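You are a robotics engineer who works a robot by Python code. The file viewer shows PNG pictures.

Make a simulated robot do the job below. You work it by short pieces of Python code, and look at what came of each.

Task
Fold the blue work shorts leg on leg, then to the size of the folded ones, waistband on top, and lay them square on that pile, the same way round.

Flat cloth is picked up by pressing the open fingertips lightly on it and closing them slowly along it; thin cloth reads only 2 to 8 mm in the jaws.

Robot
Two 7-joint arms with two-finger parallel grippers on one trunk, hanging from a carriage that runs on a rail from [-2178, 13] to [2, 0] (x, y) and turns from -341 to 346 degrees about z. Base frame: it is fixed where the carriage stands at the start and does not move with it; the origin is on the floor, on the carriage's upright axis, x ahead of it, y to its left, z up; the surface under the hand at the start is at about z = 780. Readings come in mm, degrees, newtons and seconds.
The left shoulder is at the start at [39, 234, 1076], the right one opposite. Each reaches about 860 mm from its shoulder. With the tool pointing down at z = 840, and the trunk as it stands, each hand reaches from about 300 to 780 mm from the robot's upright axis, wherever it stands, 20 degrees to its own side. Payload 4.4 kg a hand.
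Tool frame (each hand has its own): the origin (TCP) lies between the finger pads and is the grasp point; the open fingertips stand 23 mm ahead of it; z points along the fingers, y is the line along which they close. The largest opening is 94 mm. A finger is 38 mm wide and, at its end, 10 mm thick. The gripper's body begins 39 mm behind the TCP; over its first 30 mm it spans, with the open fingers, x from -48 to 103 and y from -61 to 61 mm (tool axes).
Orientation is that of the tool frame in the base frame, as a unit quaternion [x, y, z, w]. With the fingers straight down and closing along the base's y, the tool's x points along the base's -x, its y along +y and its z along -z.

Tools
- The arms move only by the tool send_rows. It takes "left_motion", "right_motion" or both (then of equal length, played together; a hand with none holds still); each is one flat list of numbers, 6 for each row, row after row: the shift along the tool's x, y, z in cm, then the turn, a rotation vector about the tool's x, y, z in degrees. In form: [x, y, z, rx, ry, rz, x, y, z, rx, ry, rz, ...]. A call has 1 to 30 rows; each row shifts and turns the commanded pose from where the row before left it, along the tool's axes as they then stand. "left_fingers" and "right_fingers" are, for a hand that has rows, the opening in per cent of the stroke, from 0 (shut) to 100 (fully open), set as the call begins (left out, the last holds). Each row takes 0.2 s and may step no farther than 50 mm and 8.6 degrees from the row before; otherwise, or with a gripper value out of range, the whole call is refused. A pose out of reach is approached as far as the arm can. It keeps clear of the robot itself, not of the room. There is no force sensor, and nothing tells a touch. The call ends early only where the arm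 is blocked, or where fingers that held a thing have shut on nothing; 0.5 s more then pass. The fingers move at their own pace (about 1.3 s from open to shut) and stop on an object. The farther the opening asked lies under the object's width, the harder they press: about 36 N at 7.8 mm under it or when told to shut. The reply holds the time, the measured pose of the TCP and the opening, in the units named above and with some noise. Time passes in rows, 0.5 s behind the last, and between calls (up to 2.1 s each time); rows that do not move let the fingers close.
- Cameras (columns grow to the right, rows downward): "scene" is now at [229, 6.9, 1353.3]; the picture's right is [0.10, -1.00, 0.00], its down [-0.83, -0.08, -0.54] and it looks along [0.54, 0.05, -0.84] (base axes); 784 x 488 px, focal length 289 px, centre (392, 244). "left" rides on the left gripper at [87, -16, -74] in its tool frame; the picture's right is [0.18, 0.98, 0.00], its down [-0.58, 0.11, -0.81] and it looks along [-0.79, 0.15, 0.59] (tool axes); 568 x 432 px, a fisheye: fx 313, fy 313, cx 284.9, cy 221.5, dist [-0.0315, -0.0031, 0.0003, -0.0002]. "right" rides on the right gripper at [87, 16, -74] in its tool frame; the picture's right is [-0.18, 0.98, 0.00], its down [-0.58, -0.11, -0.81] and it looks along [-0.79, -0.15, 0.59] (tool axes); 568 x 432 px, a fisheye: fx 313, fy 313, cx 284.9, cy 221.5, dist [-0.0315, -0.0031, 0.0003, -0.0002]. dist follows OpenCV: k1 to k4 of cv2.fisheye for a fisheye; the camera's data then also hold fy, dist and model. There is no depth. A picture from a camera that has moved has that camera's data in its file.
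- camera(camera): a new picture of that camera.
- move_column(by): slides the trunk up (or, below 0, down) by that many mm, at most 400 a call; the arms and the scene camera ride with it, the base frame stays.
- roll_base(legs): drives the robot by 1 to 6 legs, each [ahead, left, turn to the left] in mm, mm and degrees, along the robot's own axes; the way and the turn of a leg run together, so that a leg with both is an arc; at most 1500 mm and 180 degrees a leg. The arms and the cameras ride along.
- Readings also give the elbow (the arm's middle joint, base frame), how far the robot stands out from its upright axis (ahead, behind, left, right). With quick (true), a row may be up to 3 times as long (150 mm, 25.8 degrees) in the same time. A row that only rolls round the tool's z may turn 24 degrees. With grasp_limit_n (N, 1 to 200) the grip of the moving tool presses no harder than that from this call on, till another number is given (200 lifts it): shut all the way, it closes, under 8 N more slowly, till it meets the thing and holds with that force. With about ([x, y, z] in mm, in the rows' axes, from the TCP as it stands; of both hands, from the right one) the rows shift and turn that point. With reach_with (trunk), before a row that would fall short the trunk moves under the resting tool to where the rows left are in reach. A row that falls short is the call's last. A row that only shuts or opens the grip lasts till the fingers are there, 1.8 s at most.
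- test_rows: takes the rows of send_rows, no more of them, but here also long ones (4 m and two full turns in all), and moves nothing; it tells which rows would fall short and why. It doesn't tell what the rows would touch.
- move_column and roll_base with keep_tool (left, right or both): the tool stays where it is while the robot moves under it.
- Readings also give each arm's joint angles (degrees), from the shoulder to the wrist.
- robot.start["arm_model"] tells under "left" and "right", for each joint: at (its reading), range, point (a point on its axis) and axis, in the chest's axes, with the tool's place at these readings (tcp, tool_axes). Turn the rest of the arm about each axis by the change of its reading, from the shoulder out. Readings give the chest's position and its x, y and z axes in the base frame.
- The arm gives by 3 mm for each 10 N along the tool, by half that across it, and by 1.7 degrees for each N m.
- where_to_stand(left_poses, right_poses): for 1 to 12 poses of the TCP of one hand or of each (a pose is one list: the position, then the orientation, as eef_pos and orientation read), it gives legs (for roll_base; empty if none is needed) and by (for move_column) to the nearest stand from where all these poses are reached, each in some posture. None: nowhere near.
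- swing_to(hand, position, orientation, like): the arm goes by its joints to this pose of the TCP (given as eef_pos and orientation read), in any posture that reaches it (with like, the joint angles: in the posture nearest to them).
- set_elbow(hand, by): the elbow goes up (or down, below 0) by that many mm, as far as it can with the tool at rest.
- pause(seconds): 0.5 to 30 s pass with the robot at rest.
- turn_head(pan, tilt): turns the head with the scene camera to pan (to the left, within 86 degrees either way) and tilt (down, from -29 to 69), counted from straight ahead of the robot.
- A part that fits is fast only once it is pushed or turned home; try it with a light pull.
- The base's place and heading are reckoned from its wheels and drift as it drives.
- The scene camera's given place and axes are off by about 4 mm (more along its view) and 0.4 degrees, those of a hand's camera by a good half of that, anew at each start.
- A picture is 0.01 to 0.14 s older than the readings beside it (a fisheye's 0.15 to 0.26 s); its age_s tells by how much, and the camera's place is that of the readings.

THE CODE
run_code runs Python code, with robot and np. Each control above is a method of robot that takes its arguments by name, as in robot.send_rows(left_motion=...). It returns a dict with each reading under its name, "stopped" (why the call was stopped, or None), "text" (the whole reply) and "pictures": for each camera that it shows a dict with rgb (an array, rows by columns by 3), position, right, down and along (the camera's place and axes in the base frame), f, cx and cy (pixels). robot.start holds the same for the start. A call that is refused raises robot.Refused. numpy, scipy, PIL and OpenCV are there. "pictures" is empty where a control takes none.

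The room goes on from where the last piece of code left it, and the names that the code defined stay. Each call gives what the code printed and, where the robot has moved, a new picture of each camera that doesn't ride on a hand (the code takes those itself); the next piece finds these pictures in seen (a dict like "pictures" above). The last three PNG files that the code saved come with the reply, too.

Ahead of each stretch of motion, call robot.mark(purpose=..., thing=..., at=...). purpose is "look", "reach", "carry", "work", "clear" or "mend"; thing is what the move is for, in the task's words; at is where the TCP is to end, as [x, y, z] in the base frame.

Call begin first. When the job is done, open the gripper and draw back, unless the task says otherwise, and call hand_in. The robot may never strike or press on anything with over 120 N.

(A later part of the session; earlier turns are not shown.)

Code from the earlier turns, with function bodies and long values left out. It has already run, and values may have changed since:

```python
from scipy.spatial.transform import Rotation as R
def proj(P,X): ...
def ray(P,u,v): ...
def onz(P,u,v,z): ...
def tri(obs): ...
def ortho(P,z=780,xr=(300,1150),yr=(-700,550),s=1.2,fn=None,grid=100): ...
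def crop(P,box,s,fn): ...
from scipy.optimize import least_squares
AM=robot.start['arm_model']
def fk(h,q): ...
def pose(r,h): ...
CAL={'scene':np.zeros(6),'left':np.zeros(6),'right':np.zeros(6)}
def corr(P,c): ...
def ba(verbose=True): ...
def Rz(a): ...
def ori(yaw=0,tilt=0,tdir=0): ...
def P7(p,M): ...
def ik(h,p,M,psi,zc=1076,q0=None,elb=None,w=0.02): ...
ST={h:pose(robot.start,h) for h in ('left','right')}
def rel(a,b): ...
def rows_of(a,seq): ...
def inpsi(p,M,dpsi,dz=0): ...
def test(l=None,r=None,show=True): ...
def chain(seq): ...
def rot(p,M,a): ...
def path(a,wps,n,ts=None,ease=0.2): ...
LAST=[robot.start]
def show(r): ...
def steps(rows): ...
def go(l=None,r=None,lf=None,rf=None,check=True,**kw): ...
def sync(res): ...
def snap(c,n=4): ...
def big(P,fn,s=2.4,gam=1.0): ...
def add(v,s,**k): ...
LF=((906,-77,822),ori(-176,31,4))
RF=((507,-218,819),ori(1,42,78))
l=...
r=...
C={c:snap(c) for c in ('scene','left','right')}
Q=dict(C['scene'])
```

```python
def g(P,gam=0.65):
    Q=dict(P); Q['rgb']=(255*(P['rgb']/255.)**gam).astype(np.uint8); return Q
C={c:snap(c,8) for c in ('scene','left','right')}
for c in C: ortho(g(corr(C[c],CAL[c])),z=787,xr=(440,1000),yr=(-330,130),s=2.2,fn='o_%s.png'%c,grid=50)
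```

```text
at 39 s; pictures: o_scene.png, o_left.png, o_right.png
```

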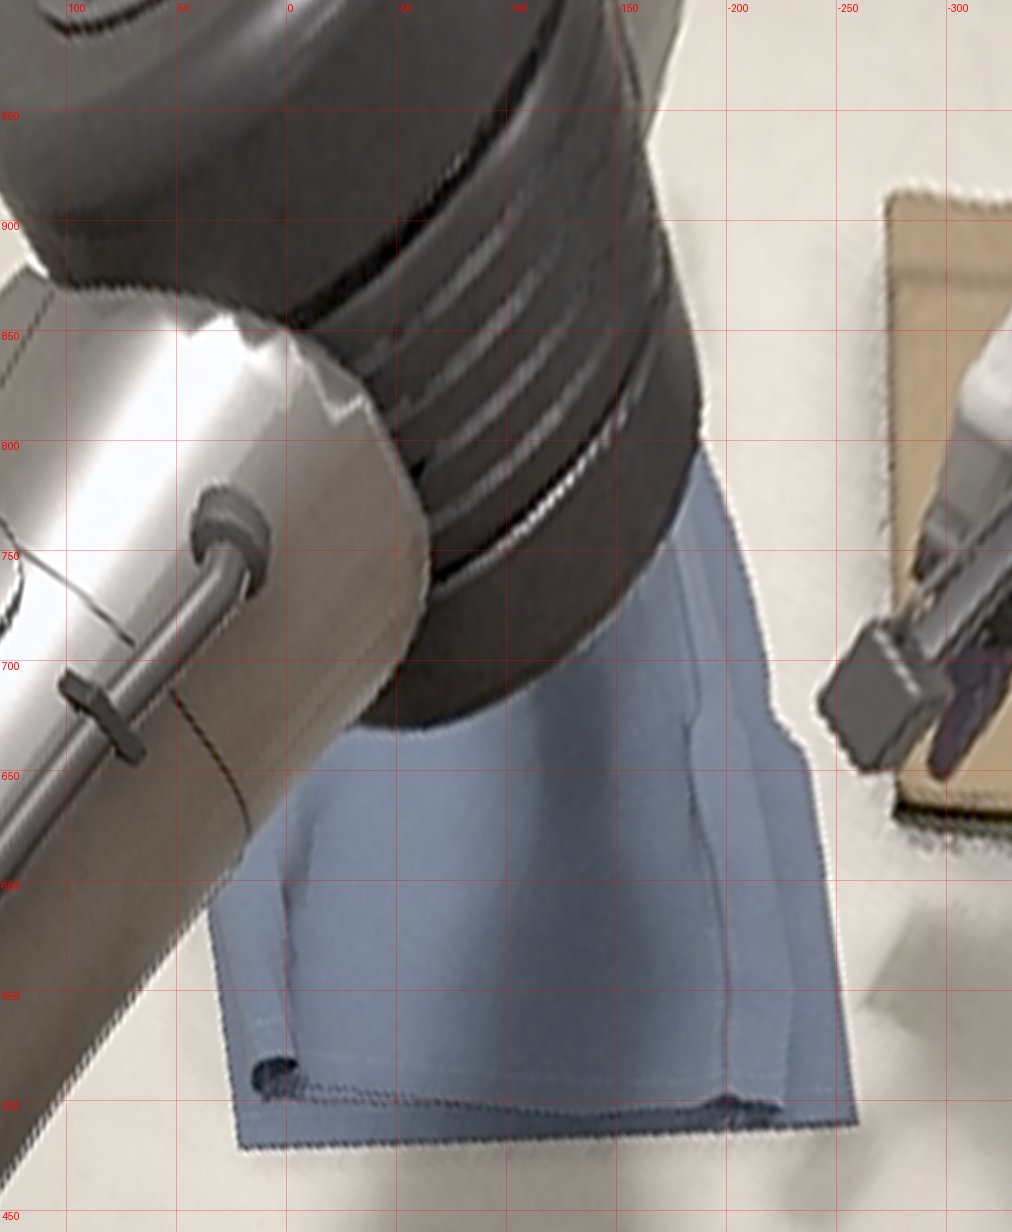

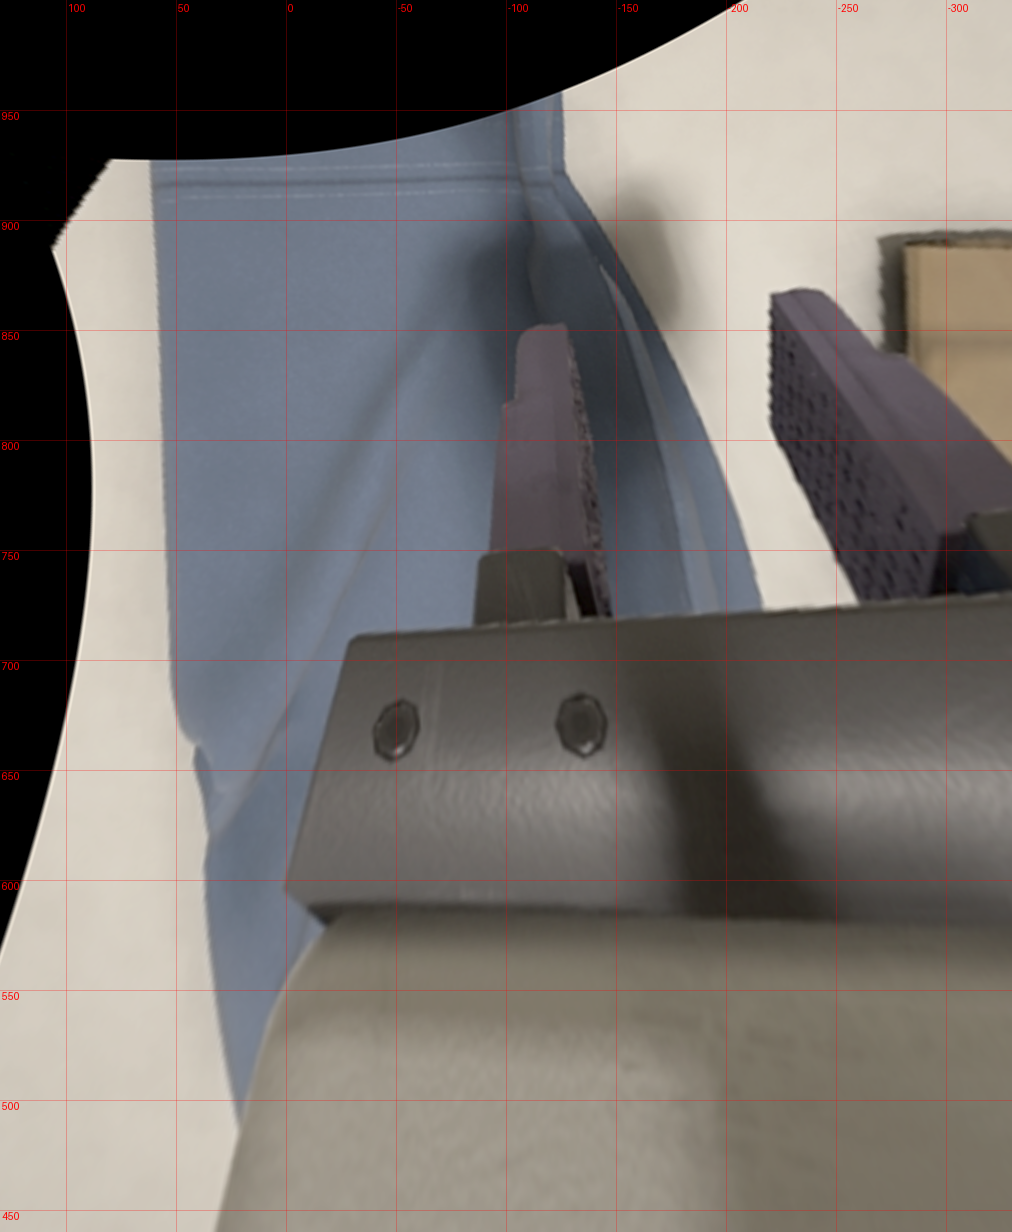

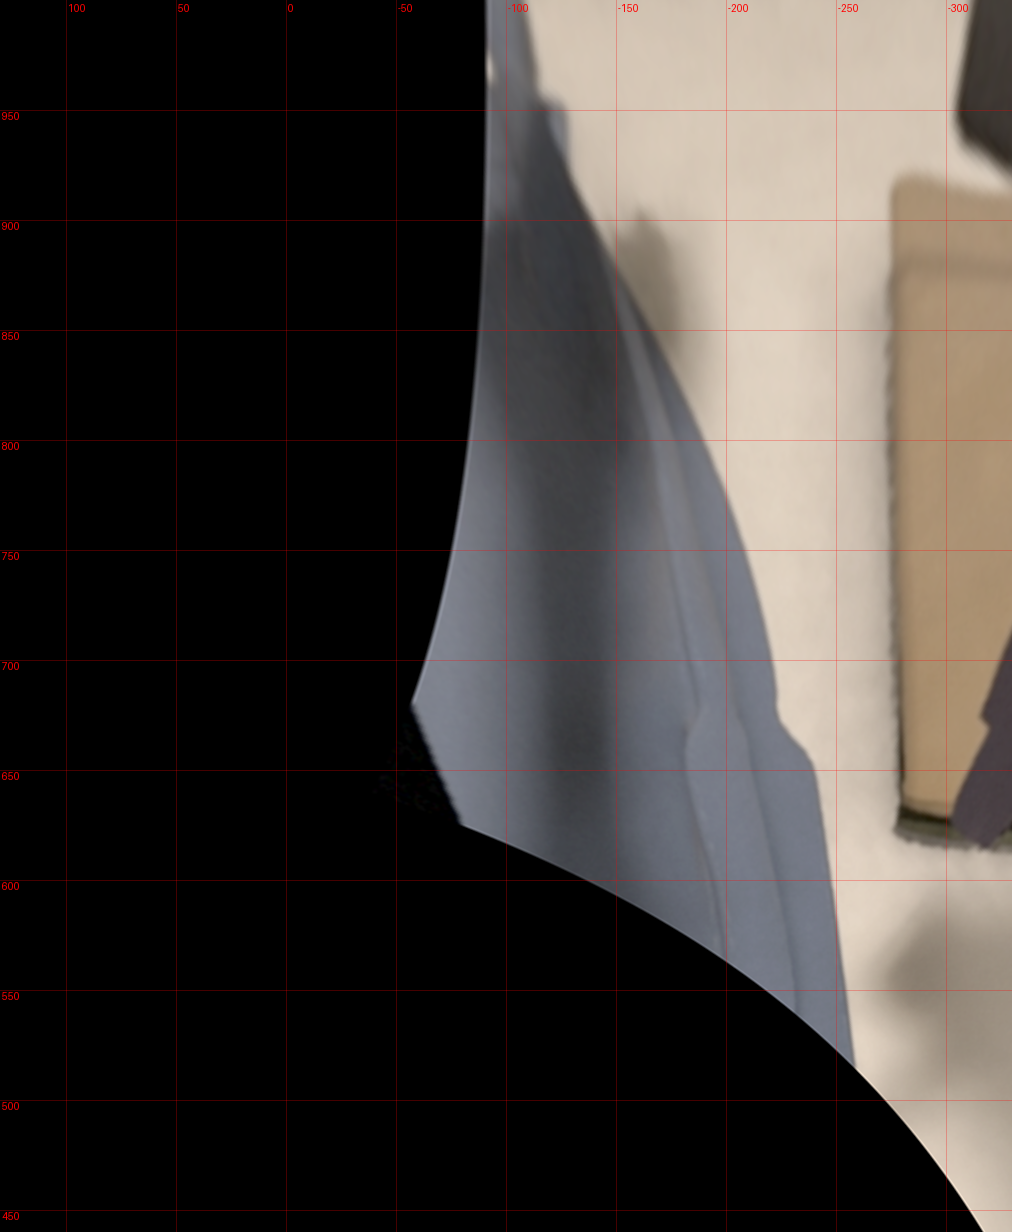

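```python
np.set_printoptions(suppress=True,linewidth=160)
qL=np.array(LAST[-1]['left_joint angles']); qR=np.array(LAST[-1]['right_joint angles'])
def pitch(a,yaw=-90): return ori(yaw,a,0)
later=[(-40.7,(737,-140,870),pitch(0),(555,-160,870),pitch(0)),
(-40.7,(737,-210,809),pitch(0),(555,-240,809),pitch(0)),
(-20,(692,28,808),pitch(0),(698,-190,808),pitch(10)),
(-20,(692,28,1080),pitch(45),(698,-190,1080),pitch(45)),
(-21,(520,-297,1080),pitch(45),(520,-515,1080),pitch(45)),
(-21,(735,-297,1090),pitch(80),(735,-515,1090),pitch(80)),
(-21,(700,-297,950),pitch(70),(700,-515,950),pitch(70)),
(-21,(640,-297,835),pitch(55),(640,-515,835),pitch(55))]
for nm,q in (('A',np.array([85,30,-90,40,-90,85,130.])),('B',np.array([85,30,-90,40,90,-85,-40.]))):
    for s in later:
        q,e,el,wr=ik('left',s[1],s[2],s[0],q0=q); print('L',nm,s[0],q.round(),round(e,1),el.round())
q=qR
for s in later:
    q,e,el,wr=ik('right',s[3],s[4],s[0],q0=q); print('R',s[0],q.round(),round(e,1),el.round())
```

```text
L A -40.7 [ 86.  43. -90.  64. -91.  86. 152.] 0.0 [ 558.  133. 1056.]
L A -40.7 [ 81.  29. -91.  46. -92.  81. 148.] 0.0 [ 540.   46. 1023.]
L A -20 [ 81.  35. -92.  70. -94.  81. 145.] 0.0 [ 484.  274. 1025.]
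L A -20 [ 102.   44.  -87.   98. -123.   87.  163.] 0.0 [ 467.  330. 1136.]
L A -21 [  88.   -7.  -67.   77. -147.  114.  172.] 0.0 [ 440.    6. 1075.]
L A -21 [  94.   -8.  -90.   40. -164.   70.  172.] 4.8 [ 432.   -5. 1104.]
L A -21 [  83.   -6.  -86.   47. -164.   75.  172.] 17.6 [ 437.    5. 1033.]
L A -21 [  71.   -6.  -80.   53. -164.   80.  172.] 14.7 [425.  15. 960.]
L B -40.7 [ 86.  43. -91.  64.  89. -86. -28.] 0.0 [ 558.  133. 1056.]
L B -40.7 [ 81.  29. -91.  46.  88. -81. -32.] 0.0 [ 540.   46. 1023.]
L B -20 [ 81.  35. -92.  70.  86. -81. -35.] 0.0 [ 484.  274. 1026.]
L B -20 [102.  44. -87.  98.  57. -87. -17.] 0.0 [ 467.  330. 1136.]
L B -21 [ 103.   -3.  -87.   77.   57. -102.    5.] 0.0 [ 441.   26. 1161.]
L B -21 [ 100.   -9. -107.   41.   30.  -68.    1.] 0.0 [ 428.   -5. 1131.]
L B -21 [  91.   -7. -108.   50.   30.  -72.    8.] 0.0 [ 439.    4. 1073.]
L B -21 [  83.   -6. -107.   55.   36.  -74.   10.] 0.0 [ 437.    8. 1022.]
R -40.7 [ 85. -23. -90.  45. -95.  87. -62.] 8.0 [ 243. -287. 1046.]
R -40.7 [ 80. -21. -93.  35. -96.  83. -74.] 0.0 [ 236. -298. 1015.]
R -20 [ 80. -18. -91.  12. -96.  69. -79.] 15.3 [ 328. -216. 1018.]
R -20 [  99.    4.  -84.   60. -114.   64.  -49.] 0.0 [ 308. -356. 1136.]
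R -21 [  96.   51.  -79.   89. -101.   62.  -71.] 0.0 [  97. -579. 1107.]
R -21 [  87.   19.  -67.   37.  -93.   21. -106.] 0.0 [ 258. -453. 1069.]
R -21 [  77.   26.  -72.   50. -107.   21.  -89.] 0.0 [ 222. -486. 1006.]
R -21 [  70.   33.  -77.   60. -113.   29.  -80.] 0.0 [ 183. -511.  971.]
at 39 s; pictures: none, as the robot has not moved
```

```python
psi=-40.7
for tgt in [(700,30,930),(730,10,950)]:
    qT,e,el,wr=ik('left',tgt,pitch(0),psi,q0=np.array([90,40,-90,70,88,-88,-30.])); print(qT.round(),e)
    for u in np.linspace(0,1,11):
        q=qL+(qT-qL)*u; a,Bm,pts=fk('left',q); W=pts@Rz(psi).T+[0,0,1076]; a=Rz(psi)@a+[0,0,1076]; Bm=Rz(psi)@Bm
        print(round(u,1),'tcp',a.round(),'z',Bm[:,2].round(2),'elb',W[3].round(),'wr',W[5].round())
```

```text
[ 91.  70. -89.  92.  91. -92. -27.] 0.004715088499133953
0.0 tcp [ 851. -131.  936.] z [ 0.46 -0.07 -0.88] elb [ 454. -103. 1132.] wr [ 777. -120. 1079.]
0.1 tcp [ 930.   57. 1062.] z [ 0.77  0.29 -0.57] elb [ 487.  -61. 1137.] wr [ 806.    9. 1154.]
0.2 tcp [ 926.  207. 1227.] z [ 0.81  0.58 -0.08] elb [ 512.  -19. 1140.] wr [ 794.  113. 1240.]
0.3 tcp [ 858.  276. 1398.] z [0.64 0.62 0.45] elb [ 530.   23. 1143.] wr [ 754.  176. 1325.]
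0.4 tcp [ 767.  248. 1534.] z [0.39 0.35 0.85] elb [ 542.   63. 1142.] wr [ 703.  191. 1396.]
0.5 tcp [ 694.  143. 1598.] z [ 0.21 -0.13  0.97] elb [ 550.  101. 1139.] wr [ 659.  165. 1441.]
0.6 tcp [ 665.    8. 1570.] z [ 0.18 -0.64  0.75] elb [ 554.  140. 1133.] wr [ 636.  111. 1448.]
0.7 tcp [ 678. -100. 1455.] z [ 0.25 -0.93  0.26] elb [ 555.  178. 1123.] wr [ 638.   51. 1412.]
0.8 tcp [ 710. -137. 1281.] z [ 0.32 -0.89 -0.33] elb [ 551.  219. 1110.] wr [ 659.    7. 1335.]
0.9 tcp [ 726.  -88. 1091.] z [ 0.25 -0.52 -0.81] elb [ 542.  262. 1095.] wr [ 686.   -3. 1223.]
1.0 tcp [700.  30. 930.] z [-0.  0. -1.] elb [ 526.  306. 1080.] wr [ 700.   30. 1092.]
[ 93.  64. -89.  83.  91. -94. -30.] 0.003232241979645159
0.0 tcp [ 851. -131.  936.] z [ 0.46 -0.07 -0.88] elb [ 454. -103. 1132.] wr [ 777. -120. 1079.]
0.1 tcp [ 931.   43. 1066.] z [ 0.78  0.28 -0.56] elb [ 485.  -64. 1138.] wr [ 805.   -1. 1157.]
0.2 tcp [ 933.  180. 1232.] z [ 0.84  0.54 -0.07] elb [ 508.  -25. 1143.] wr [ 796.   93. 1243.]
0.3 tcp [ 873.  240. 1401.] z [0.69 0.56 0.46] elb [ 525.   13. 1146.] wr [ 762.  149. 1327.]
0.4 tcp [ 789.  211. 1533.] z [0.44 0.3  0.85] elb [ 538.   50. 1147.] wr [ 717.  163. 1396.]
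0.5 tcp [ 720.  111. 1594.] z [ 0.26 -0.17  0.95] elb [ 547.   85. 1145.] wr [ 678.  139. 1440.]
0.6 tcp [ 689.  -17. 1566.] z [ 0.2  -0.66  0.73] elb [ 552.  120. 1139.] wr [ 657.   89. 1448.]
0.7 tcp [ 699. -118. 1455.] z [ 0.25 -0.94  0.24] elb [ 555.  155. 1130.] wr [ 658.   33. 1416.]
0.8 tcp [ 728. -153. 1288.] z [ 0.3  -0.89 -0.34] elb [ 554.  192. 1118.] wr [ 680.   -9. 1344.]
0.9 tcp [ 747. -105. 1106.] z [ 0.23 -0.53 -0.82] elb [ 549.  232. 1103.] wr [ 709.  -20. 1238.]
1.0 tcp [730.  10. 950.] z [-0.  0. -1.] elb [ 538.  274. 1087.] wr [ 730.   10. 1112.]
at 39 s; pictures: none, as the robot has not moved
```

```python
def wfk(h,q,psi,zc=1076):
    a,Bm,pts=fk(h,q); return Rz(psi)@a+[0,0,zc],Rz(psi)@Bm,pts@Rz(psi).T+[0,0,zc]
def segdev(qa,qb,n=13):
    T=[wfk('left',qa+(qb-qa)*u,psi) for u in np.linspace(0,1,n)]; X=np.array([t[0] for t in T])
    d=X[-1]-X[0]; s=np.clip((X-X[0])@d/(d@d),0,1); dev=np.linalg.norm(X-X[0]-s[:,None]*d,axis=1)
    return X,dev.max(),T
qT,e,el,wr=ik('left',(700,30,930),pitch(0),psi,q0=np.array([90,40,-90,70,88,-88,-30.]))
from scipy.optimize import minimize
lo,hi=np.array(AM['left']['range']).T
def cost(v):
    c=0
    for qa,qb in ((qL,v),(v,qT)):
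        X,dv,T=segdev(qa,qb,9); c+=np.linalg.norm(np.diff(X,axis=0),axis=1).sum()+10*max(0,dv-120)+10*max(0,min(X[0,2],X[-1,2])-20-X[:,2].min())+10*max(0,X[:,0].max()-970)+10*max(0,950-min(t[2][3,2] for t in T))+0.3*np.abs(qb-qa).max()
    return c
best=None
for v0 in ([85,15,-60,20,90,-20,-20],[85,15,0,15,90,0,-20],[85,20,100,15,-10,10,0],[85,15,-90,15,120,-30,-60]):
    s=minimize(cost,np.array(v0,float),method='Powell',bounds=list(zip(np.maximum(lo+5,[-99,-99,-140,8,-160,-110,-170]),hi-5)),options=dict(maxfev=1500))
    print(round(s.fun),s.x.round())
    if best is None or s.fun<best.fun: best=s
V=best.x
for qa,qb in ((qL,V),(V,qT)):
    X,dv,T=segdev(qa,qb,9); print('dev',dv)
    for t in T: print(t[0].round(),t[1][:,2].round(2),t[2][3].round(),t[2][5].round())
```

```text
1418 [119.  38.   7.   8.  74. -55.  70.]
1188 [ 97.  15. -29.   8.  80.  54.  90.]
2780 [148.  30. 100.  15. -11.  10.  92.]
1247 [101.  35. -19.   8. 124. -56.  40.]
dev 67.87031358277335
[ 851. -131.  936.] [ 0.46 -0.07 -0.88] [ 454. -103. 1132.] [ 777. -120. 1079.]
[ 899.  -83. 1039.] [ 0.65  0.1  -0.75] [ 467.  -86. 1139.] [ 793.  -99. 1161.]
[ 920.  -57. 1138.] [ 0.79  0.24 -0.57] [ 477.  -72. 1145.] [ 792.  -96. 1230.]
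[ 922.  -52. 1221.] [ 0.86  0.36 -0.35] [ 485.  -59. 1151.] [ 782. -111. 1278.]
[ 914.  -63. 1282.] [ 0.89  0.45 -0.13] [ 491.  -49. 1155.] [ 770. -135. 1302.]
[ 905.  -83. 1316.] [0.87 0.48 0.1 ] [ 496.  -40. 1158.] [ 764. -161. 1301.]
[ 901. -102. 1326.] [0.83 0.47 0.3 ] [ 501.  -32. 1157.] [ 767. -178. 1278.]
[ 904. -111. 1318.] [0.77 0.43 0.47] [ 505.  -26. 1154.] [ 780. -180. 1241.]
[ 914. -105. 1300.] [0.7  0.35 0.62] [ 511.  -18. 1148.] [ 800. -162. 1199.]
dev 88.2302951445268
[ 914. -105. 1300.] [0.7  0.35 0.62] [ 511.  -18. 1148.] [ 800. -162. 1199.]
[ 928. -108. 1344.] [0.73 0.07 0.68] [ 529.   18. 1140.] [ 810. -119. 1234.]
[ 927. -127. 1359.] [ 0.73 -0.25  0.64] [ 543.   57. 1132.] [ 809.  -86. 1255.]
[ 914. -150. 1338.] [ 0.7  -0.54  0.47] [ 552.   97. 1123.] [ 801.  -62. 1263.]
[ 893. -166. 1280.] [ 0.64 -0.75  0.16] [ 557.  138. 1114.] [ 788.  -45. 1254.]
[ 863. -160. 1193.] [ 0.56 -0.8  -0.23] [ 557.  181. 1105.] [ 773.  -30. 1230.]
[ 823. -123. 1094.] [ 0.42 -0.67 -0.61] [ 552.  223. 1096.] [ 754.  -15. 1193.]
[ 768.  -57. 1000.] [ 0.23 -0.38 -0.9 ] [ 541.  265. 1088.] [ 731.    5. 1145.]
[700.  30. 930.] [-0.  0. -1.] [ 526.  306. 1080.] [ 700.   30. 1092.]
at 39 s; pictures: none, as the robot has not moved
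```

```python
rng=np.random.default_rng(0)
lo2=np.maximum(lo+6,[-99,-99,-140,12,-158,-110,-166]); hi2=hi-6
def resid(v):
    out=[]
    for qa,qb in ((qL,v),(v,qT)):
        X,dv,T=segdev(qa,qb,7); out+=list(np.diff(X,axis=0).ravel())
        out+=list(3*np.maximum(0,min(X[0,2],X[-1,2])-10-X[:,2]))+list(3*np.maximum(0,X[:,0]-960))+[3*max(0,950-t[2][3,2]) for t in T]+list(0.12*(qb-qa))
    return np.array(out)
sols=[]
for i in range(14):
    v0=np.clip(np.array([75,15,0,25,110,-20,-10.])+rng.normal(size=7)*[8,8,50,8,35,25,20],lo2+1,hi2-1)
    s=least_squares(resid,v0,bounds=(lo2,hi2),max_nfev=40); sols.append((s.cost,s.x))
sols.sort(key=lambda a:a[0])
for c,x in sols[:6]: print(round(c),x.round())
V=sols[0][1]
for qa,qb in ((qL,V),(V,qT)):
    X,dv,T=segdev(qa,qb,9); print('dev',dv)
    for t in T: print(t[0].round(),t[1][:,2].round(2),t[2][3].round(),t[2][5].round())
```

```text
42257 [ 65.  15.  39.  15. 129. -99. -10.]
42257 [ 65.  15.  39.  15. 129. -99.  -9.]
42257 [ 65.  15.  39.  15. 129. -99.  -9.]
42257 [ 65.  15.  39.  15. 129. -99. -10.]
42257 [ 65.  15.  39.  15. 129. -99. -10.]
42257 [ 65.  15.  39.  15. 129. -99.  -9.]
dev 200.73727537468696
[ 851. -131.  936.] [ 0.46 -0.07 -0.88] [ 454. -103. 1132.] [ 777. -120. 1079.]
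[ 921. -106.  977.] [ 0.78 -0.01 -0.63] [ 469.  -90. 1108.] [ 794. -105. 1079.]
[ 963.  -94. 1028.] [ 0.96  0.02 -0.28] [ 482.  -77. 1084.] [ 808.  -97. 1073.]
[ 978.  -96. 1076.] [ 1.   -0.01  0.1 ] [ 492.  -62. 1060.] [ 817.  -95. 1060.]
[ 968. -111. 1109.] [ 0.9  -0.08  0.43] [ 500.  -47. 1037.] [ 823.  -97. 1039.]
[ 938. -131. 1119.] [ 0.7  -0.19  0.69] [ 505.  -32. 1014.] [ 825. -100. 1007.]
[ 896. -148. 1103.] [ 0.45 -0.28  0.85] [509. -15. 991.] [ 823. -102.  965.]
[ 846. -153. 1064.] [ 0.18 -0.34  0.92] [511.   2. 969.] [817. -98. 915.]
[ 794. -142. 1008.] [-0.08 -0.35  0.93] [511.  19. 947.] [807. -86. 857.]
dev 158.72013565870597
[ 794. -142. 1008.] [-0.08 -0.35  0.93] [511.  19. 947.] [807. -86. 857.]
[ 797. -123. 1085.] [-0.32 -0.61  0.72] [530.  49. 976.] [849. -25. 967.]
[ 785. -117. 1138.] [-0.44 -0.81  0.39] [ 545.   80. 1002.] [ 857.   14. 1074.]
[ 767. -117. 1163.] [-0.44 -0.9   0.01] [ 554.  113. 1026.] [ 839.   28. 1161.]
[ 752. -115. 1157.] [-0.35 -0.87 -0.36] [ 558.  148. 1046.] [ 809.   25. 1215.]
[ 741. -105. 1125.] [-0.22 -0.72 -0.65] [ 557.  185. 1061.] [ 777.   13. 1231.]
[ 734.  -78. 1071.] [-0.1  -0.5  -0.86] [ 552.  225. 1072.] [ 750.    4. 1210.]
[ 723.  -32. 1004.] [-0.02 -0.25 -0.97] [ 541.  265. 1079.] [ 726.    8. 1161.]
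[700.  30. 930.] [-0.  0. -1.] [ 526.  306. 1080.] [ 700.   30. 1092.]
at 39 s; pictures: none, as the robot has not moved
```

```python
for V in ([84,12,-45,10,85,0,-10],[82,14,-70,10,88,-15,-20],[80,14,-20,10,85,0,-10]):
    V=np.array(V,float); print('V',V)
    for qa,qb in ((qL,V),(V,qT)):
        X,dv,T=segdev(qa,qb,7); print('dev',round(dv),'len',np.linalg.norm(np.diff(X,axis=0),axis=1).sum().round())
        for t in T: print('  ',t[0].round(),t[1][:,2].round(2),t[2][3].round(),t[2][5].round())
q=np.array([85,0,-50,50,-120,90,0.])
for s in later[4:]:
    for pt in (45,60,75):
        q1,e,el,wr=ik('left',s[1],pitch(pt,90),s[0],q0=q); print('A+90',s[1],pt,q1.round(),round(e,1),el.round())
```

```text
V [ 84.  12. -45.  10.  85.   0. -10.]
dev 283 len 753.0
   [ 851. -131.  936.] [ 0.46 -0.07 -0.88] [ 454. -103. 1132.] [ 777. -120. 1079.]
   [ 925.  -75. 1082.] [ 0.81  0.16 -0.56] [ 470.  -86. 1128.] [ 793. -101. 1173.]
   [ 940.  -90. 1215.] [ 0.97  0.23 -0.13] [ 481.  -73. 1124.] [ 783. -127. 1236.]
   [ 922. -165. 1286.] [0.97 0.08 0.24] [ 488.  -65. 1116.] [ 765. -177. 1248.]
   [ 901. -258. 1270.] [ 0.9  -0.2   0.39] [ 493.  -60. 1104.] [ 755. -225. 1207.]
   [ 895. -320. 1177.] [ 0.83 -0.47  0.29] [ 497.  -55. 1084.] [ 760. -244. 1130.]
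   [ 910. -315. 1047.] [ 0.81 -0.59  0.02] [ 501.  -48. 1059.] [ 779. -220. 1044.]
dev 67 len 476.0
   [ 910. -315. 1047.] [ 0.81 -0.59  0.02] [ 501.  -48. 1059.] [ 779. -220. 1044.]
   [ 912. -292. 1091.] [ 0.69 -0.72 -0.07] [ 529.    6. 1065.] [ 799. -175. 1101.]
   [ 893. -260. 1099.] [ 0.57 -0.79 -0.25] [ 548.   63. 1071.] [ 801. -133. 1139.]
   [ 862. -214. 1075.] [ 0.45 -0.75 -0.49] [ 558.  124. 1076.] [ 790.  -93. 1154.]
   [ 820. -149. 1028.] [ 0.32 -0.59 -0.74] [ 557.  186. 1080.] [ 769.  -54. 1149.]
   [767. -66. 975.] [ 0.17 -0.32 -0.93] [ 547.  247. 1081.] [ 739.  -13. 1126.]
   [700.  30. 930.] [-0.  0. -1.] [ 526.  306. 1080.] [ 700.   30. 1092.]
V [ 82.  14. -70.  10.  88. -15. -20.]
dev 380 len 948.0
   [ 851. -131.  936.] [ 0.46 -0.07 -0.88] [ 454. -103. 1132.] [ 777. -120. 1079.]
   [ 931.  -66. 1109.] [ 0.85  0.19 -0.48] [ 471.  -84. 1128.] [ 793.  -98. 1187.]
   [ 934. -100. 1262.] [0.98 0.2  0.05] [ 482.  -71. 1123.] [ 775. -132. 1254.]
   [ 900. -208. 1321.] [ 0.91 -0.08  0.41] [ 488.  -65. 1113.] [ 752. -196. 1255.]
   [ 871. -321. 1258.] [ 0.79 -0.46  0.41] [ 493.  -60. 1095.] [ 744. -247. 1191.]
   [ 871. -366. 1108.] [ 0.71 -0.69  0.1 ] [ 498.  -54. 1068.] [ 755. -254. 1092.]
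   [ 898. -308.  947.] [ 0.72 -0.62 -0.32] [ 503.  -42. 1035.] [ 782. -208.  999.]
dev 33 len 406.0
   [ 898. -308.  947.] [ 0.72 -0.62 -0.32] [ 503.  -42. 1035.] [ 782. -208.  999.]
   [ 897. -282.  965.] [ 0.6  -0.66 -0.45] [ 531.   12. 1045.] [ 799. -175. 1038.]
   [ 881. -242.  972.] [ 0.48 -0.64 -0.6 ] [ 549.   69. 1055.] [ 802. -138. 1068.]
   [ 851. -188.  967.] [ 0.36 -0.56 -0.75] [ 558.  129. 1064.] [ 793.  -98. 1088.]
   [ 811. -123.  955.] [ 0.24 -0.42 -0.88] [ 557.  189. 1072.] [ 772.  -56. 1097.]
   [760. -49. 941.] [ 0.12 -0.22 -0.97] [ 546.  249. 1078.] [ 741.  -13. 1098.]
   [700.  30. 930.] [-0.  0. -1.] [ 526.  306. 1080.] [ 700.   30. 1092.]
V [ 80.  14. -20.  10.  85.   0. -10.]
dev 242 len 612.0
   [ 851. -131.  936.] [ 0.46 -0.07 -0.88] [ 454. -103. 1132.] [ 777. -120. 1079.]
   [ 923.  -78. 1048.] [ 0.77  0.13 -0.62] [ 472.  -84. 1122.] [ 798. -100. 1148.]
   [ 952.  -79. 1151.] [ 0.94  0.21 -0.26] [ 486.  -69. 1111.] [ 799. -113. 1193.]
   [ 954. -129. 1210.] [0.99 0.11 0.06] [ 496.  -56. 1099.] [ 793. -147. 1200.]
   [ 945. -200. 1203.] [ 0.97 -0.11  0.23] [ 503.  -46. 1084.] [ 789. -183. 1165.]
   [ 939. -255. 1128.] [ 0.91 -0.35  0.2 ] [ 508.  -36. 1065.] [ 791. -198. 1095.]
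   [ 939. -261. 1009.] [ 0.86 -0.5  -0.01] [ 513.  -26. 1041.] [ 799. -180. 1010.]
dev 142 len 546.0
   [ 939. -261. 1009.] [ 0.86 -0.5  -0.01] [ 513.  -26. 1041.] [ 799. -180. 1010.]
   [ 943. -236. 1102.] [ 0.74 -0.68  0.04] [ 536.   24. 1053.] [ 823. -126. 1096.]
   [ 914. -217. 1143.] [ 0.59 -0.8  -0.09] [ 551.   77. 1063.] [ 818.  -87. 1157.]
   [ 872. -191. 1128.] [ 0.46 -0.82 -0.35] [ 559.  134. 1072.] [ 798.  -58. 1185.]
   [ 825. -143. 1072.] [ 0.33 -0.67 -0.66] [ 557.  192. 1078.] [ 771.  -34. 1179.]
   [770. -68. 998.] [ 0.19 -0.38 -0.91] [ 546.  250. 1081.] [ 739.   -6. 1145.]
   [700.  30. 930.] [-0.  0. -1.] [ 526.  306. 1080.] [ 700.   30. 1092.]
A+90 (520, -297, 1080) 45 [  94.   -4.  -76.   77. -136.  109.   -2.] 0.0 [ 445.   17. 1112.]
A+90 (520, -297, 1080) 60 [  95.   -4.  -83.   82. -147.  109.    2.] 0.0 [ 446.   20. 1115.]
A+90 (520, -297, 1080) 75 [  96.   -4.  -90.   85. -158.  109.    5.] 0.0 [ 446.   19. 1118.]
A+90 (735, -297, 1090) 45 [  99.  -18.  -70.   12. -141.   71.  -37.] 13.2 [ 387.  -54. 1141.]
A+90 (735, -297, 1090) 60 [  96.  -13.  -79.   26. -149.   70.  -24.] 0.0 [ 410.  -32. 1120.]
A+90 (735, -297, 1090) 75 [  94.   -8.  -87.   39. -162.   71.  -11.] 0.0 [ 431.   -6. 1104.]
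A+90 (700, -297, 950) 45 [  85.   -9.  -78.   37. -145.   76.  -20.] 0.0 [ 429.  -10. 1051.]
A+90 (700, -297, 950) 60 [  84.   -6.  -85.   47. -157.   76.   -8.] 0.0 [ 439.    7. 1038.]
A+90 (700, -297, 950) 75 [  86.   -6. -100.   50. -164.   75.    6.] 0.0 [ 441.    9. 1045.]
A+90 (640, -297, 835) 45 [  74.   -5.  -84.   52. -152.   79.   -6.] 0.0 [431.  15. 980.]
A+90 (640, -297, 835) 60 [  74.   -5.  -92.   56. -164.   80.    4.] 0.0 [431.  17. 974.]
A+90 (640, -297, 835) 75 [  80.   -8. -112.   55. -164.   80.   21.] 0.0 [ 428.    0. 1001.]
at 39 s; pictures: none, as the robot has not moved
```

```python
lo2=np.array([50,0,-140,24,-150,-100,-160.]); hi2=np.array([120,60,140,80,150,100,160.])
def resid2(x,nv):
    Q=[qL]+list(x.reshape(nv,7))+[qT]; out=[]
    for qa,qb in zip(Q[:-1],Q[1:]):
        X,dv,T=segdev(qa,qb,7); out+=list(np.sqrt(np.linalg.norm(np.diff(X,axis=0),axis=1)+1))
        out+=[0.3*max(0,dv-150)]+list(0.3*np.maximum(0,min(X[0,2],X[-1,2])-20-X[:,2]))+list(0.3*np.maximum(0,925-X[:,2]))+list(0.3*np.maximum(0,X[:,0]-965))+[0.3*max(0,960-min(t[2][3,2],t[2][5,2])) for t in T]+list(0.04*(qb-qa))
    return np.array(out)
for nv,x0 in ((1,[76,14,-5,25,85,-5,-10]),(2,[84,12,80,25,78,10,0,82,14,-70,25,88,-15,-20])):
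    s=least_squares(resid2,np.array(x0,float),args=(nv,),bounds=(np.tile(lo2,nv),np.tile(hi2,nv)),max_nfev=150)
    Q=[qL]+list(s.x.reshape(nv,7))+[qT]; print('nv',nv,round(s.cost),[q.round() for q in Q[1:-1]]); globals()['VIA%d'%nv]=Q
    for qa,qb in zip(Q[:-1],Q[1:]):
        X,dv,T=segdev(qa,qb,7); print('dev',round(dv),'len',np.linalg.norm(np.diff(X,axis=0),axis=1).sum().round())
        for t in T: print('  ',t[0].round(),t[1][:,2].round(2),t[2][3].round(),t[2][5].round())
```

```text
nv 1 552 [array([ 69.,  21., -19.,  24.,  71.,  58., -10.])]
dev 116 len 415.0
   [ 851. -131.  936.] [ 0.46 -0.07 -0.88] [ 454. -103. 1132.] [ 777. -120. 1079.]
   [ 905.  -39. 1004.] [ 0.62  0.23 -0.75] [ 478.  -79. 1109.] [ 804.  -76. 1125.]
   [ 930.   11. 1074.] [ 0.71  0.47 -0.52] [ 495.  -57. 1087.] [ 814.  -66. 1158.]
   [ 938.   17. 1126.] [ 0.75  0.63 -0.22] [ 508.  -37. 1063.] [ 816.  -84. 1161.]
   [ 938.   -8. 1144.] [0.75 0.65 0.11] [ 516.  -18. 1037.] [ 816. -113. 1126.]
   [ 937.  -46. 1120.] [0.75 0.53 0.4 ] [ 521.    2. 1008.] [ 816. -132. 1055.]
   [ 934.  -76. 1057.] [0.74 0.29 0.61] [522.  24. 976.] [ 814. -123.  959.]
dev 150 len 586.0
   [ 934.  -76. 1057.] [0.74 0.29 0.61] [522.  24. 976.] [ 814. -123.  959.]
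   [ 950. -112. 1150.] [ 0.78 -0.12  0.62] [ 541.   65. 1002.] [ 824.  -92. 1050.]
   [ 930. -154. 1185.] [ 0.73 -0.52  0.44] [ 553.  110. 1025.] [ 812.  -70. 1114.]
   [ 890. -177. 1157.] [ 0.63 -0.78  0.06] [ 558.  157. 1046.] [ 789.  -51. 1147.]
   [ 840. -155. 1082.] [ 0.48 -0.77 -0.43] [ 555.  207. 1063.] [ 762.  -31. 1150.]
   [778. -81. 994.] [ 0.27 -0.47 -0.84] [ 544.  257. 1074.] [ 733.   -4. 1130.]
   [700.  30. 930.] [-0.  0. -1.] [ 526.  306. 1080.] [ 700.   30. 1092.]
nv 2 384 [array([ 76.,   4.,  68.,  25., 133., -19.,  -4.]), array([ 73.,  27., -55.,  24.,  68.,  26., -15.])]
dev 30 len 174.0
   [ 851. -131.  936.] [ 0.46 -0.07 -0.88] [ 454. -103. 1132.] [ 777. -120. 1079.]
   [ 900. -129.  957.] [ 0.68 -0.08 -0.72] [ 465.  -95. 1109.] [ 789. -116. 1075.]
   [ 936. -132.  980.] [ 0.85 -0.09 -0.52] [ 474.  -86. 1086.] [ 799. -117. 1065.]
   [ 958. -140. 1000.] [ 0.95 -0.11 -0.31] [ 481.  -77. 1063.] [ 805. -123. 1050.]
   [ 967. -151. 1012.] [ 0.99 -0.12 -0.1 ] [ 487.  -67. 1040.] [ 807. -131. 1028.]
   [ 966. -162. 1012.] [ 0.99 -0.14  0.09] [ 491.  -56. 1017.] [ 806. -140.  997.]
   [ 956. -171.  999.] [ 0.96 -0.14  0.25] [493. -45. 994.] [ 801. -148.  959.]
dev 41 len 107.0
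   [ 956. -171.  999.] [ 0.96 -0.14  0.25] [493. -45. 994.] [ 801. -148.  959.]
   [ 963. -185. 1038.] [ 0.92 -0.3   0.25] [ 504.  -29. 1002.] [ 813. -136.  998.]
   [ 965. -192. 1053.] [ 0.91 -0.36  0.19] [ 513.  -16. 1007.] [ 817. -133. 1023.]
   [ 967. -191. 1057.] [ 0.93 -0.35  0.15] [ 519.   -3. 1009.] [ 817. -136. 1032.]
   [ 966. -187. 1055.] [ 0.93 -0.31  0.2 ] [ 525.   11. 1007.] [ 816. -138. 1023.]
   [ 960. -186. 1046.] [ 0.89 -0.33  0.3 ] [ 529.   26. 1001.] [ 815. -133.  997.]
   [ 947. -190. 1021.] [ 0.8  -0.46  0.38] [533.  44. 993.] [ 817. -116.  959.]
dev 25 len 377.0
   [ 947. -190. 1021.] [ 0.8  -0.46  0.38] [533.  44. 993.] [ 817. -116.  959.]
   [ 947. -194. 1041.] [ 0.78 -0.61  0.15] [ 548.   85. 1013.] [ 820.  -96. 1016.]
   [ 926. -187. 1038.] [ 0.71 -0.69 -0.13] [ 556.  128. 1032.] [ 811.  -74. 1059.]
   [ 889. -162. 1016.] [ 0.59 -0.68 -0.43] [ 557.  173. 1049.] [ 793.  -51. 1086.]
   [ 837. -115.  983.] [ 0.43 -0.55 -0.72] [ 553.  218. 1063.] [ 768.  -26. 1099.]
   [773. -49. 951.] [ 0.22 -0.31 -0.92] [ 542.  263. 1074.] [ 737.    1. 1100.]
   [700.  30. 930.] [-0.  0. -1.] [ 526.  306. 1080.] [ 700.   30. 1092.]
at 39 s; pictures: none, as the robot has not moved
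```

```python
robot.mark(purpose='reach',thing='centre fold of the blue work shorts, at the cross-fold line',at=[700,30,930])
for q in VIA2[1:]:
    a,Bm,W=wfk('left',q,-40.7); a=a+[-1.3,0,0]
    U,_,Vt=np.linalg.svd(Bm); Bm=U@Vt
    if q is VIA2[-1]: a,Bm=np.array([700,30,930.]),pitch(0)
    res=robot.swing_to(hand='left',position=[float(v) for v in a],orientation=[float(v) for v in R.from_matrix(Bm).as_quat()],like=[float(v) for v in q])
    ST['left']=(a,Bm); show(res)
    if res['stopped'] or np.abs(np.array(res['left_joint angles'])-q).max()>35: print('differs',q.round()); break
```

```text
Traceback (most recent call last):
  File "code33", line 7, in <module>
    res=robot.swing_to(hand='left',position=[float(v) for v in a],orientation=[float(v) for v in R.from_matrix(Bm).as_quat()],like=[float(v) for v in q])
Refused: it found no way there; nothing moved
at 39 s; pictures: scene
```

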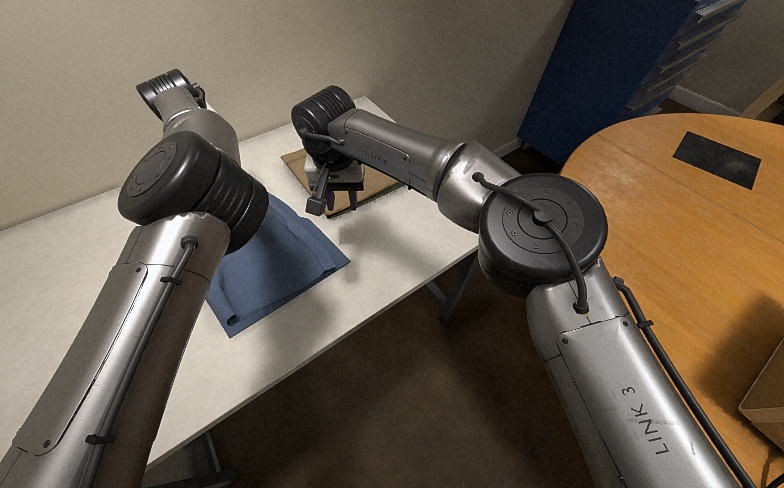

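```python
def swing(h,p,M,like=None):
    kw=dict(hand=h,position=[float(v) for v in p],orientation=[float(v) for v in R.from_matrix(M).as_quat()])
    if like is not None: kw['like']=[float(v) for v in like]
    try: res=robot.swing_to(**kw)
    except robot.Refused as e: print('refused:',e); return None
    ST[h]=(np.array(p,float),M); show(res); return res
res=swing('left',(700,30,930),pitch(0),qT)
```

```text
t 46.5 stopped None base [-6.4, -2.1, -40.7] chest z 1077.1 out [650.0, 90.0, 640.0, 300.0]
left [699.8  29.6 930.2] err [-0.2 -0.4  0.2] [-0.2 -0.2 -0.1] grip 39.6 q [ 88.  70. -85.  92.  89. -93. -27.] elb [525.0, 306.0, 1075.0]
right [ 539.4 -290.3  940. ] err [-0.6 -0.3 -0. ] [ 0.1  0.2 -0. ] grip 34.2 q [  99.  -13. -105.   45.  -72.   85. -129.] elb [219.0, -349.0, 1124.0]
at 46 s; pictures: scene
```

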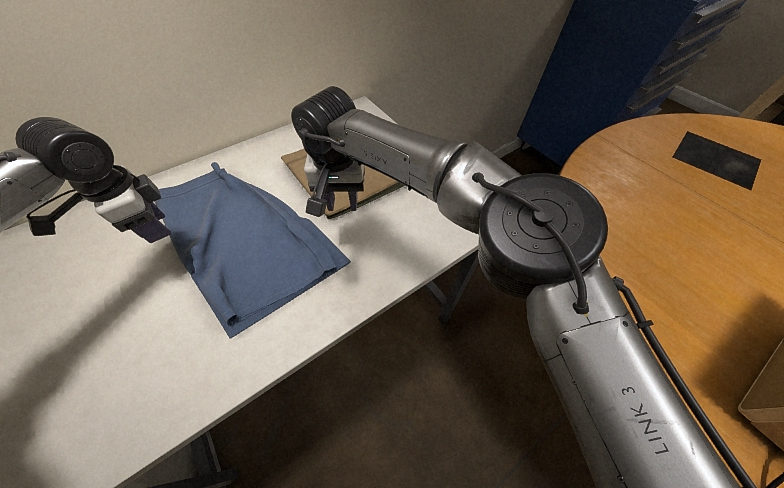

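```python
D0={c:snap(c,6) for c in ('scene','left','right')}
robot.mark(purpose='reach',thing='rolled side seam of the upper leg of the blue work shorts',at=[560,-170,812])
res=robot.roll_base(legs=[[0,0,37]],keep_tool='both'); show(res); sync(res)
D={c:snap(c,6) for c in ('scene','left','right')}
crop(g(D['scene']),(330,125,560,315),6,'c1.png'); big(D['left'],'a_l.png',gam=0.7)
ortho(g(corr(D['scene'],CAL['scene'])),z=787,xr=(440,1000),yr=(-330,130),s=2.2,fn='o_s.png',grid=50)
```

```text
t 52.3 stopped None base [-0.4, 1.4, -3.2] chest z 1077.7 out [750.0, 90.0, 310.0, 550.0]
left [700.2  37.5 929.7] err [ 0.2  7.5 -0.3] [-0.2 -0.   0.6] grip 39.6 q [ 89.   6. -85.  41.  86. -93. -51.] elb [427.0, 217.0, 1077.0]
right [ 542.8 -284.7  940. ] err [ 2.8  5.3 -0. ] [-0.1 -0.2  0.6] grip 34.2 q [ 108.   44. -113.   95.  -78.   79. -101.] elb [293.0, -488.0, 1159.0]
at 52 s; pictures: scene, c1.png, a_l.png, o_s.png
```

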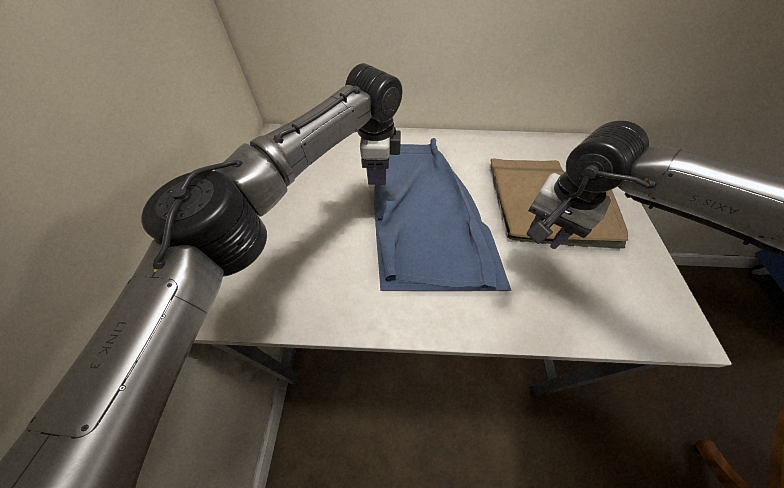

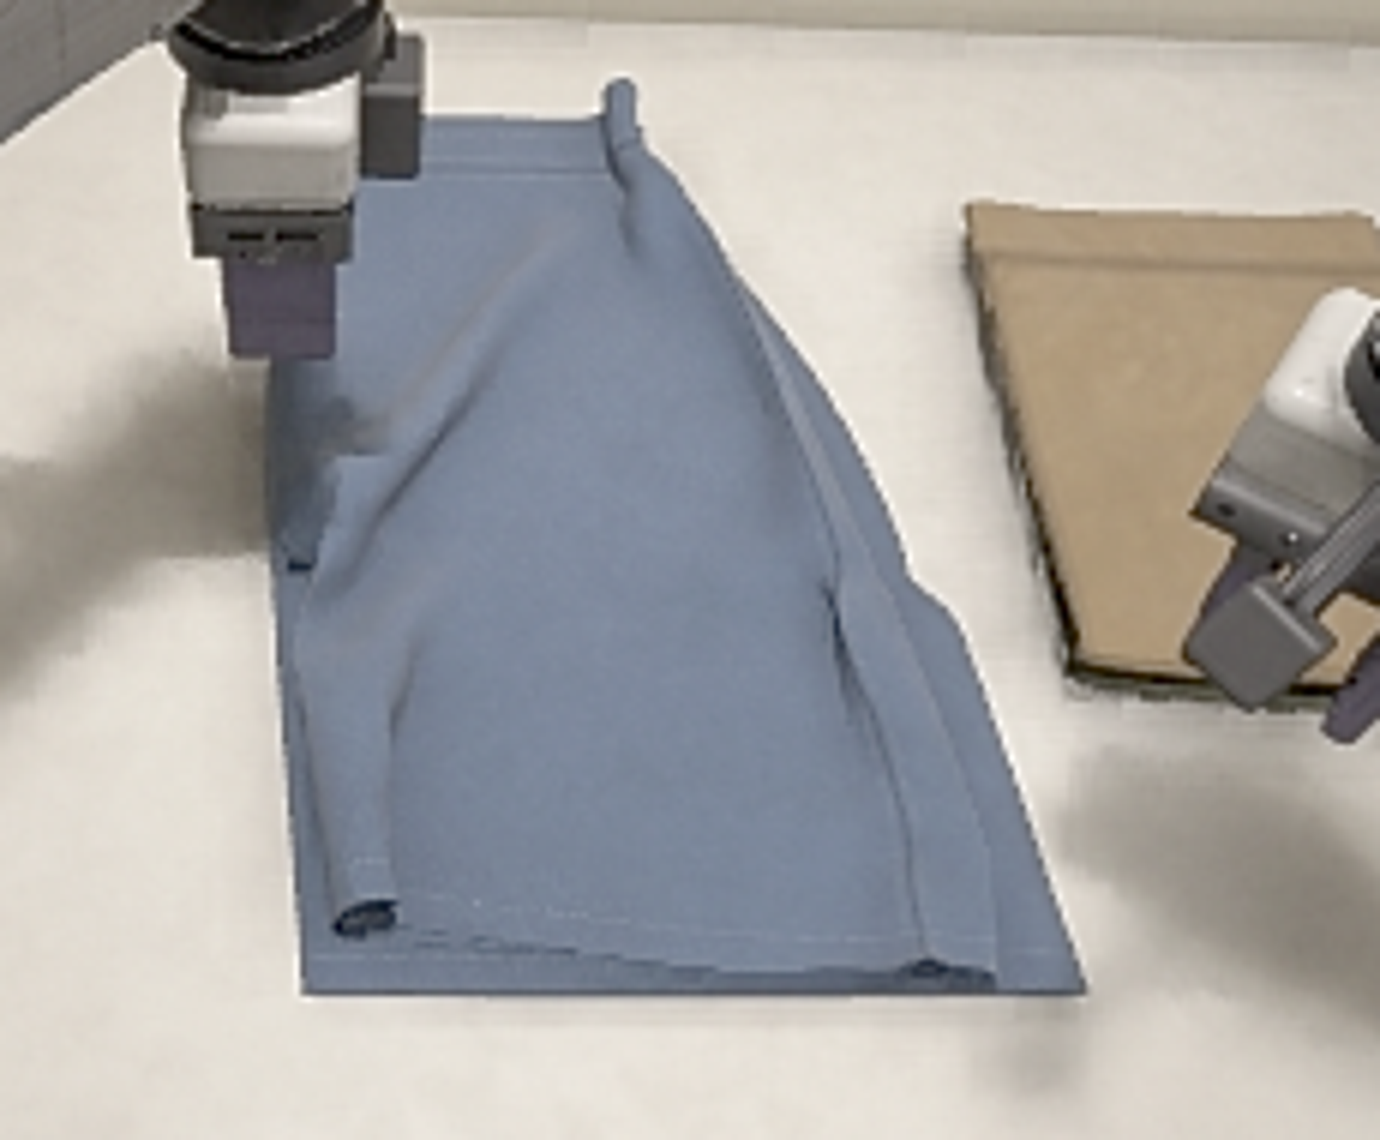

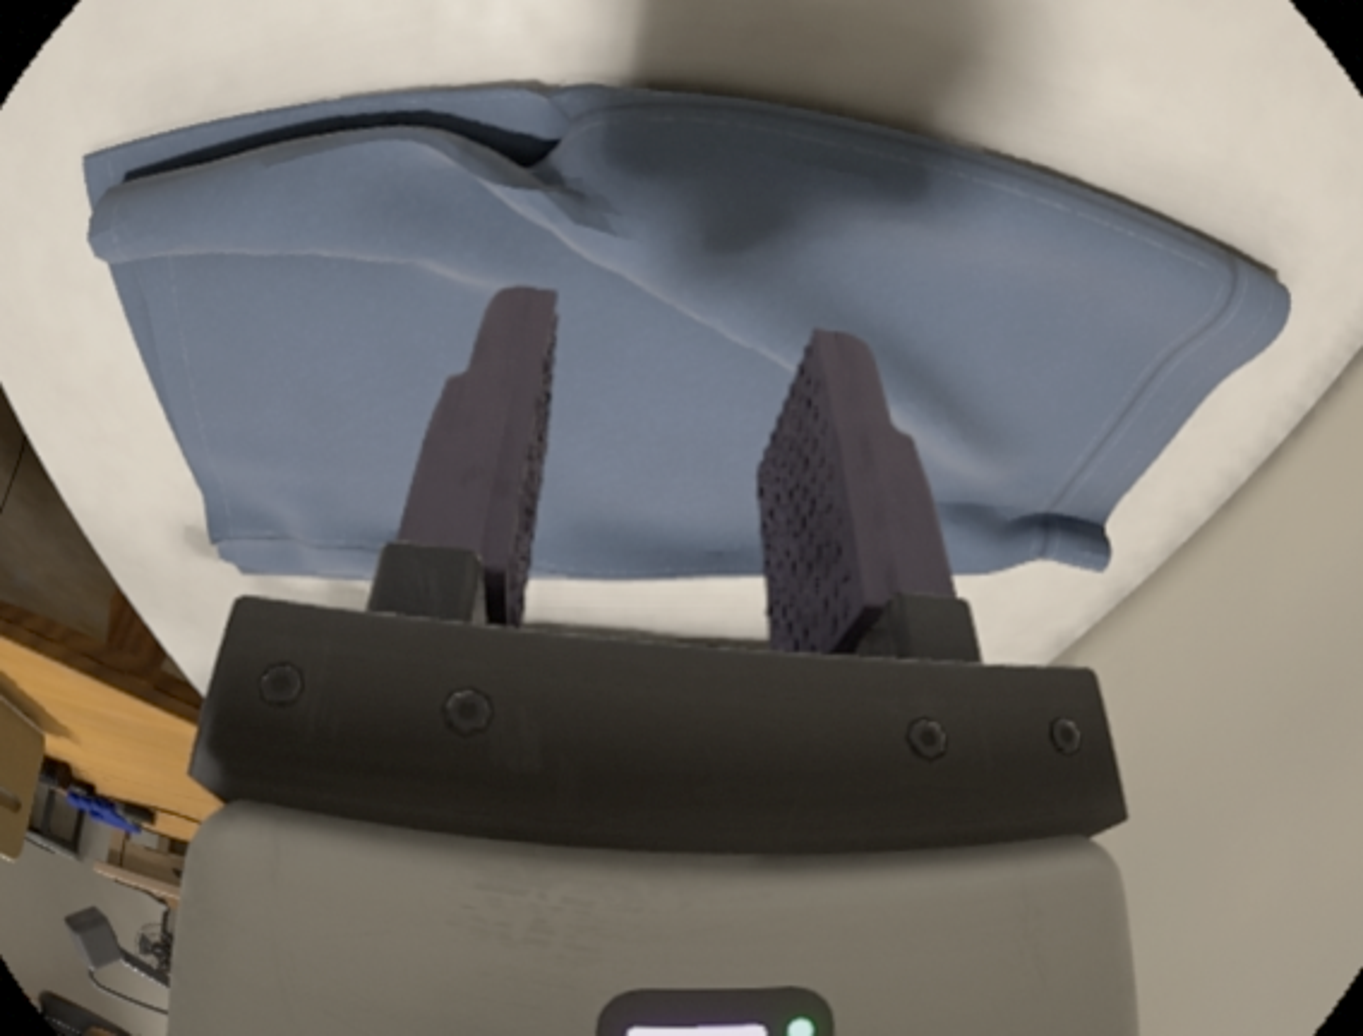

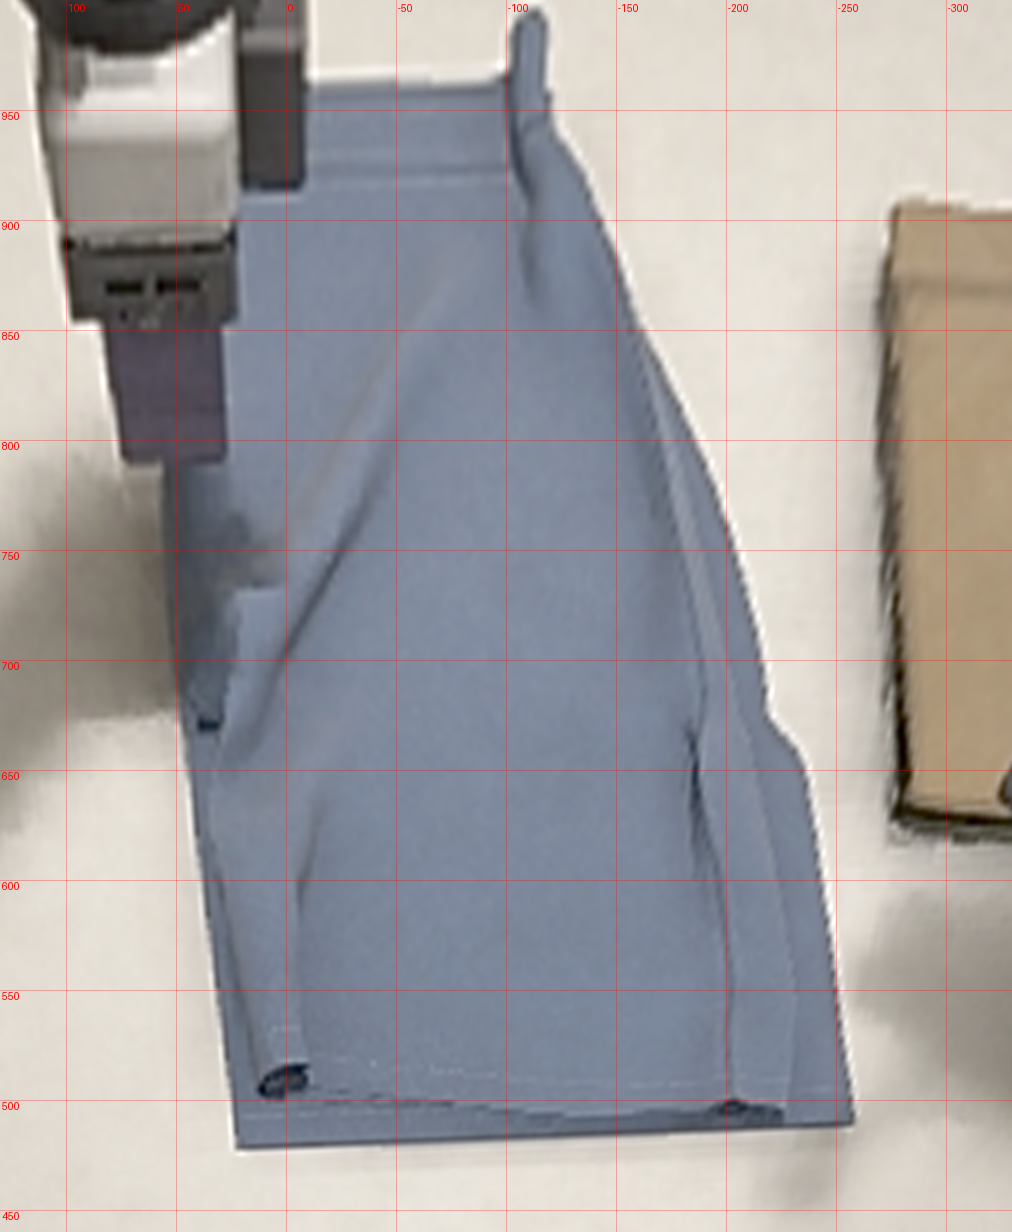

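```python
r=path(ST['right'],[((525,-190,852),ori(0))],8,ease=0.35)
res=go(r=r)
E={c:snap(c,6) for c in ('scene','left','right')}
big(E['right'],'a_r.png',gam=0.6); crop(g(E['right'],0.5),(150,20,568,230),3.6,'c1.png')
```

```text
t 54.4 stopped None base [-0.4, 1.4, -3.2] chest z 1077.4 out [750.0, 90.0, 310.0, 500.0]
left [700.1  37.6 929.7] err [-0.1  0.1  0. ] [ 0.2  0.  -0. ] grip 39.6 q [ 90.   6. -85.  41.  86. -93. -51.] elb [427.0, 217.0, 1077.0]
right [ 524.9 -189.9  851.9] err [-0.1  0.1 -0.1] [-0.1 -0.1  0.2] grip 34.2 q [ 100.   34. -114.   99.  -85.   71. -121.] elb [340.0, -438.0, 1120.0]
at 54 s; pictures: scene, a_r.png, c1.png
```

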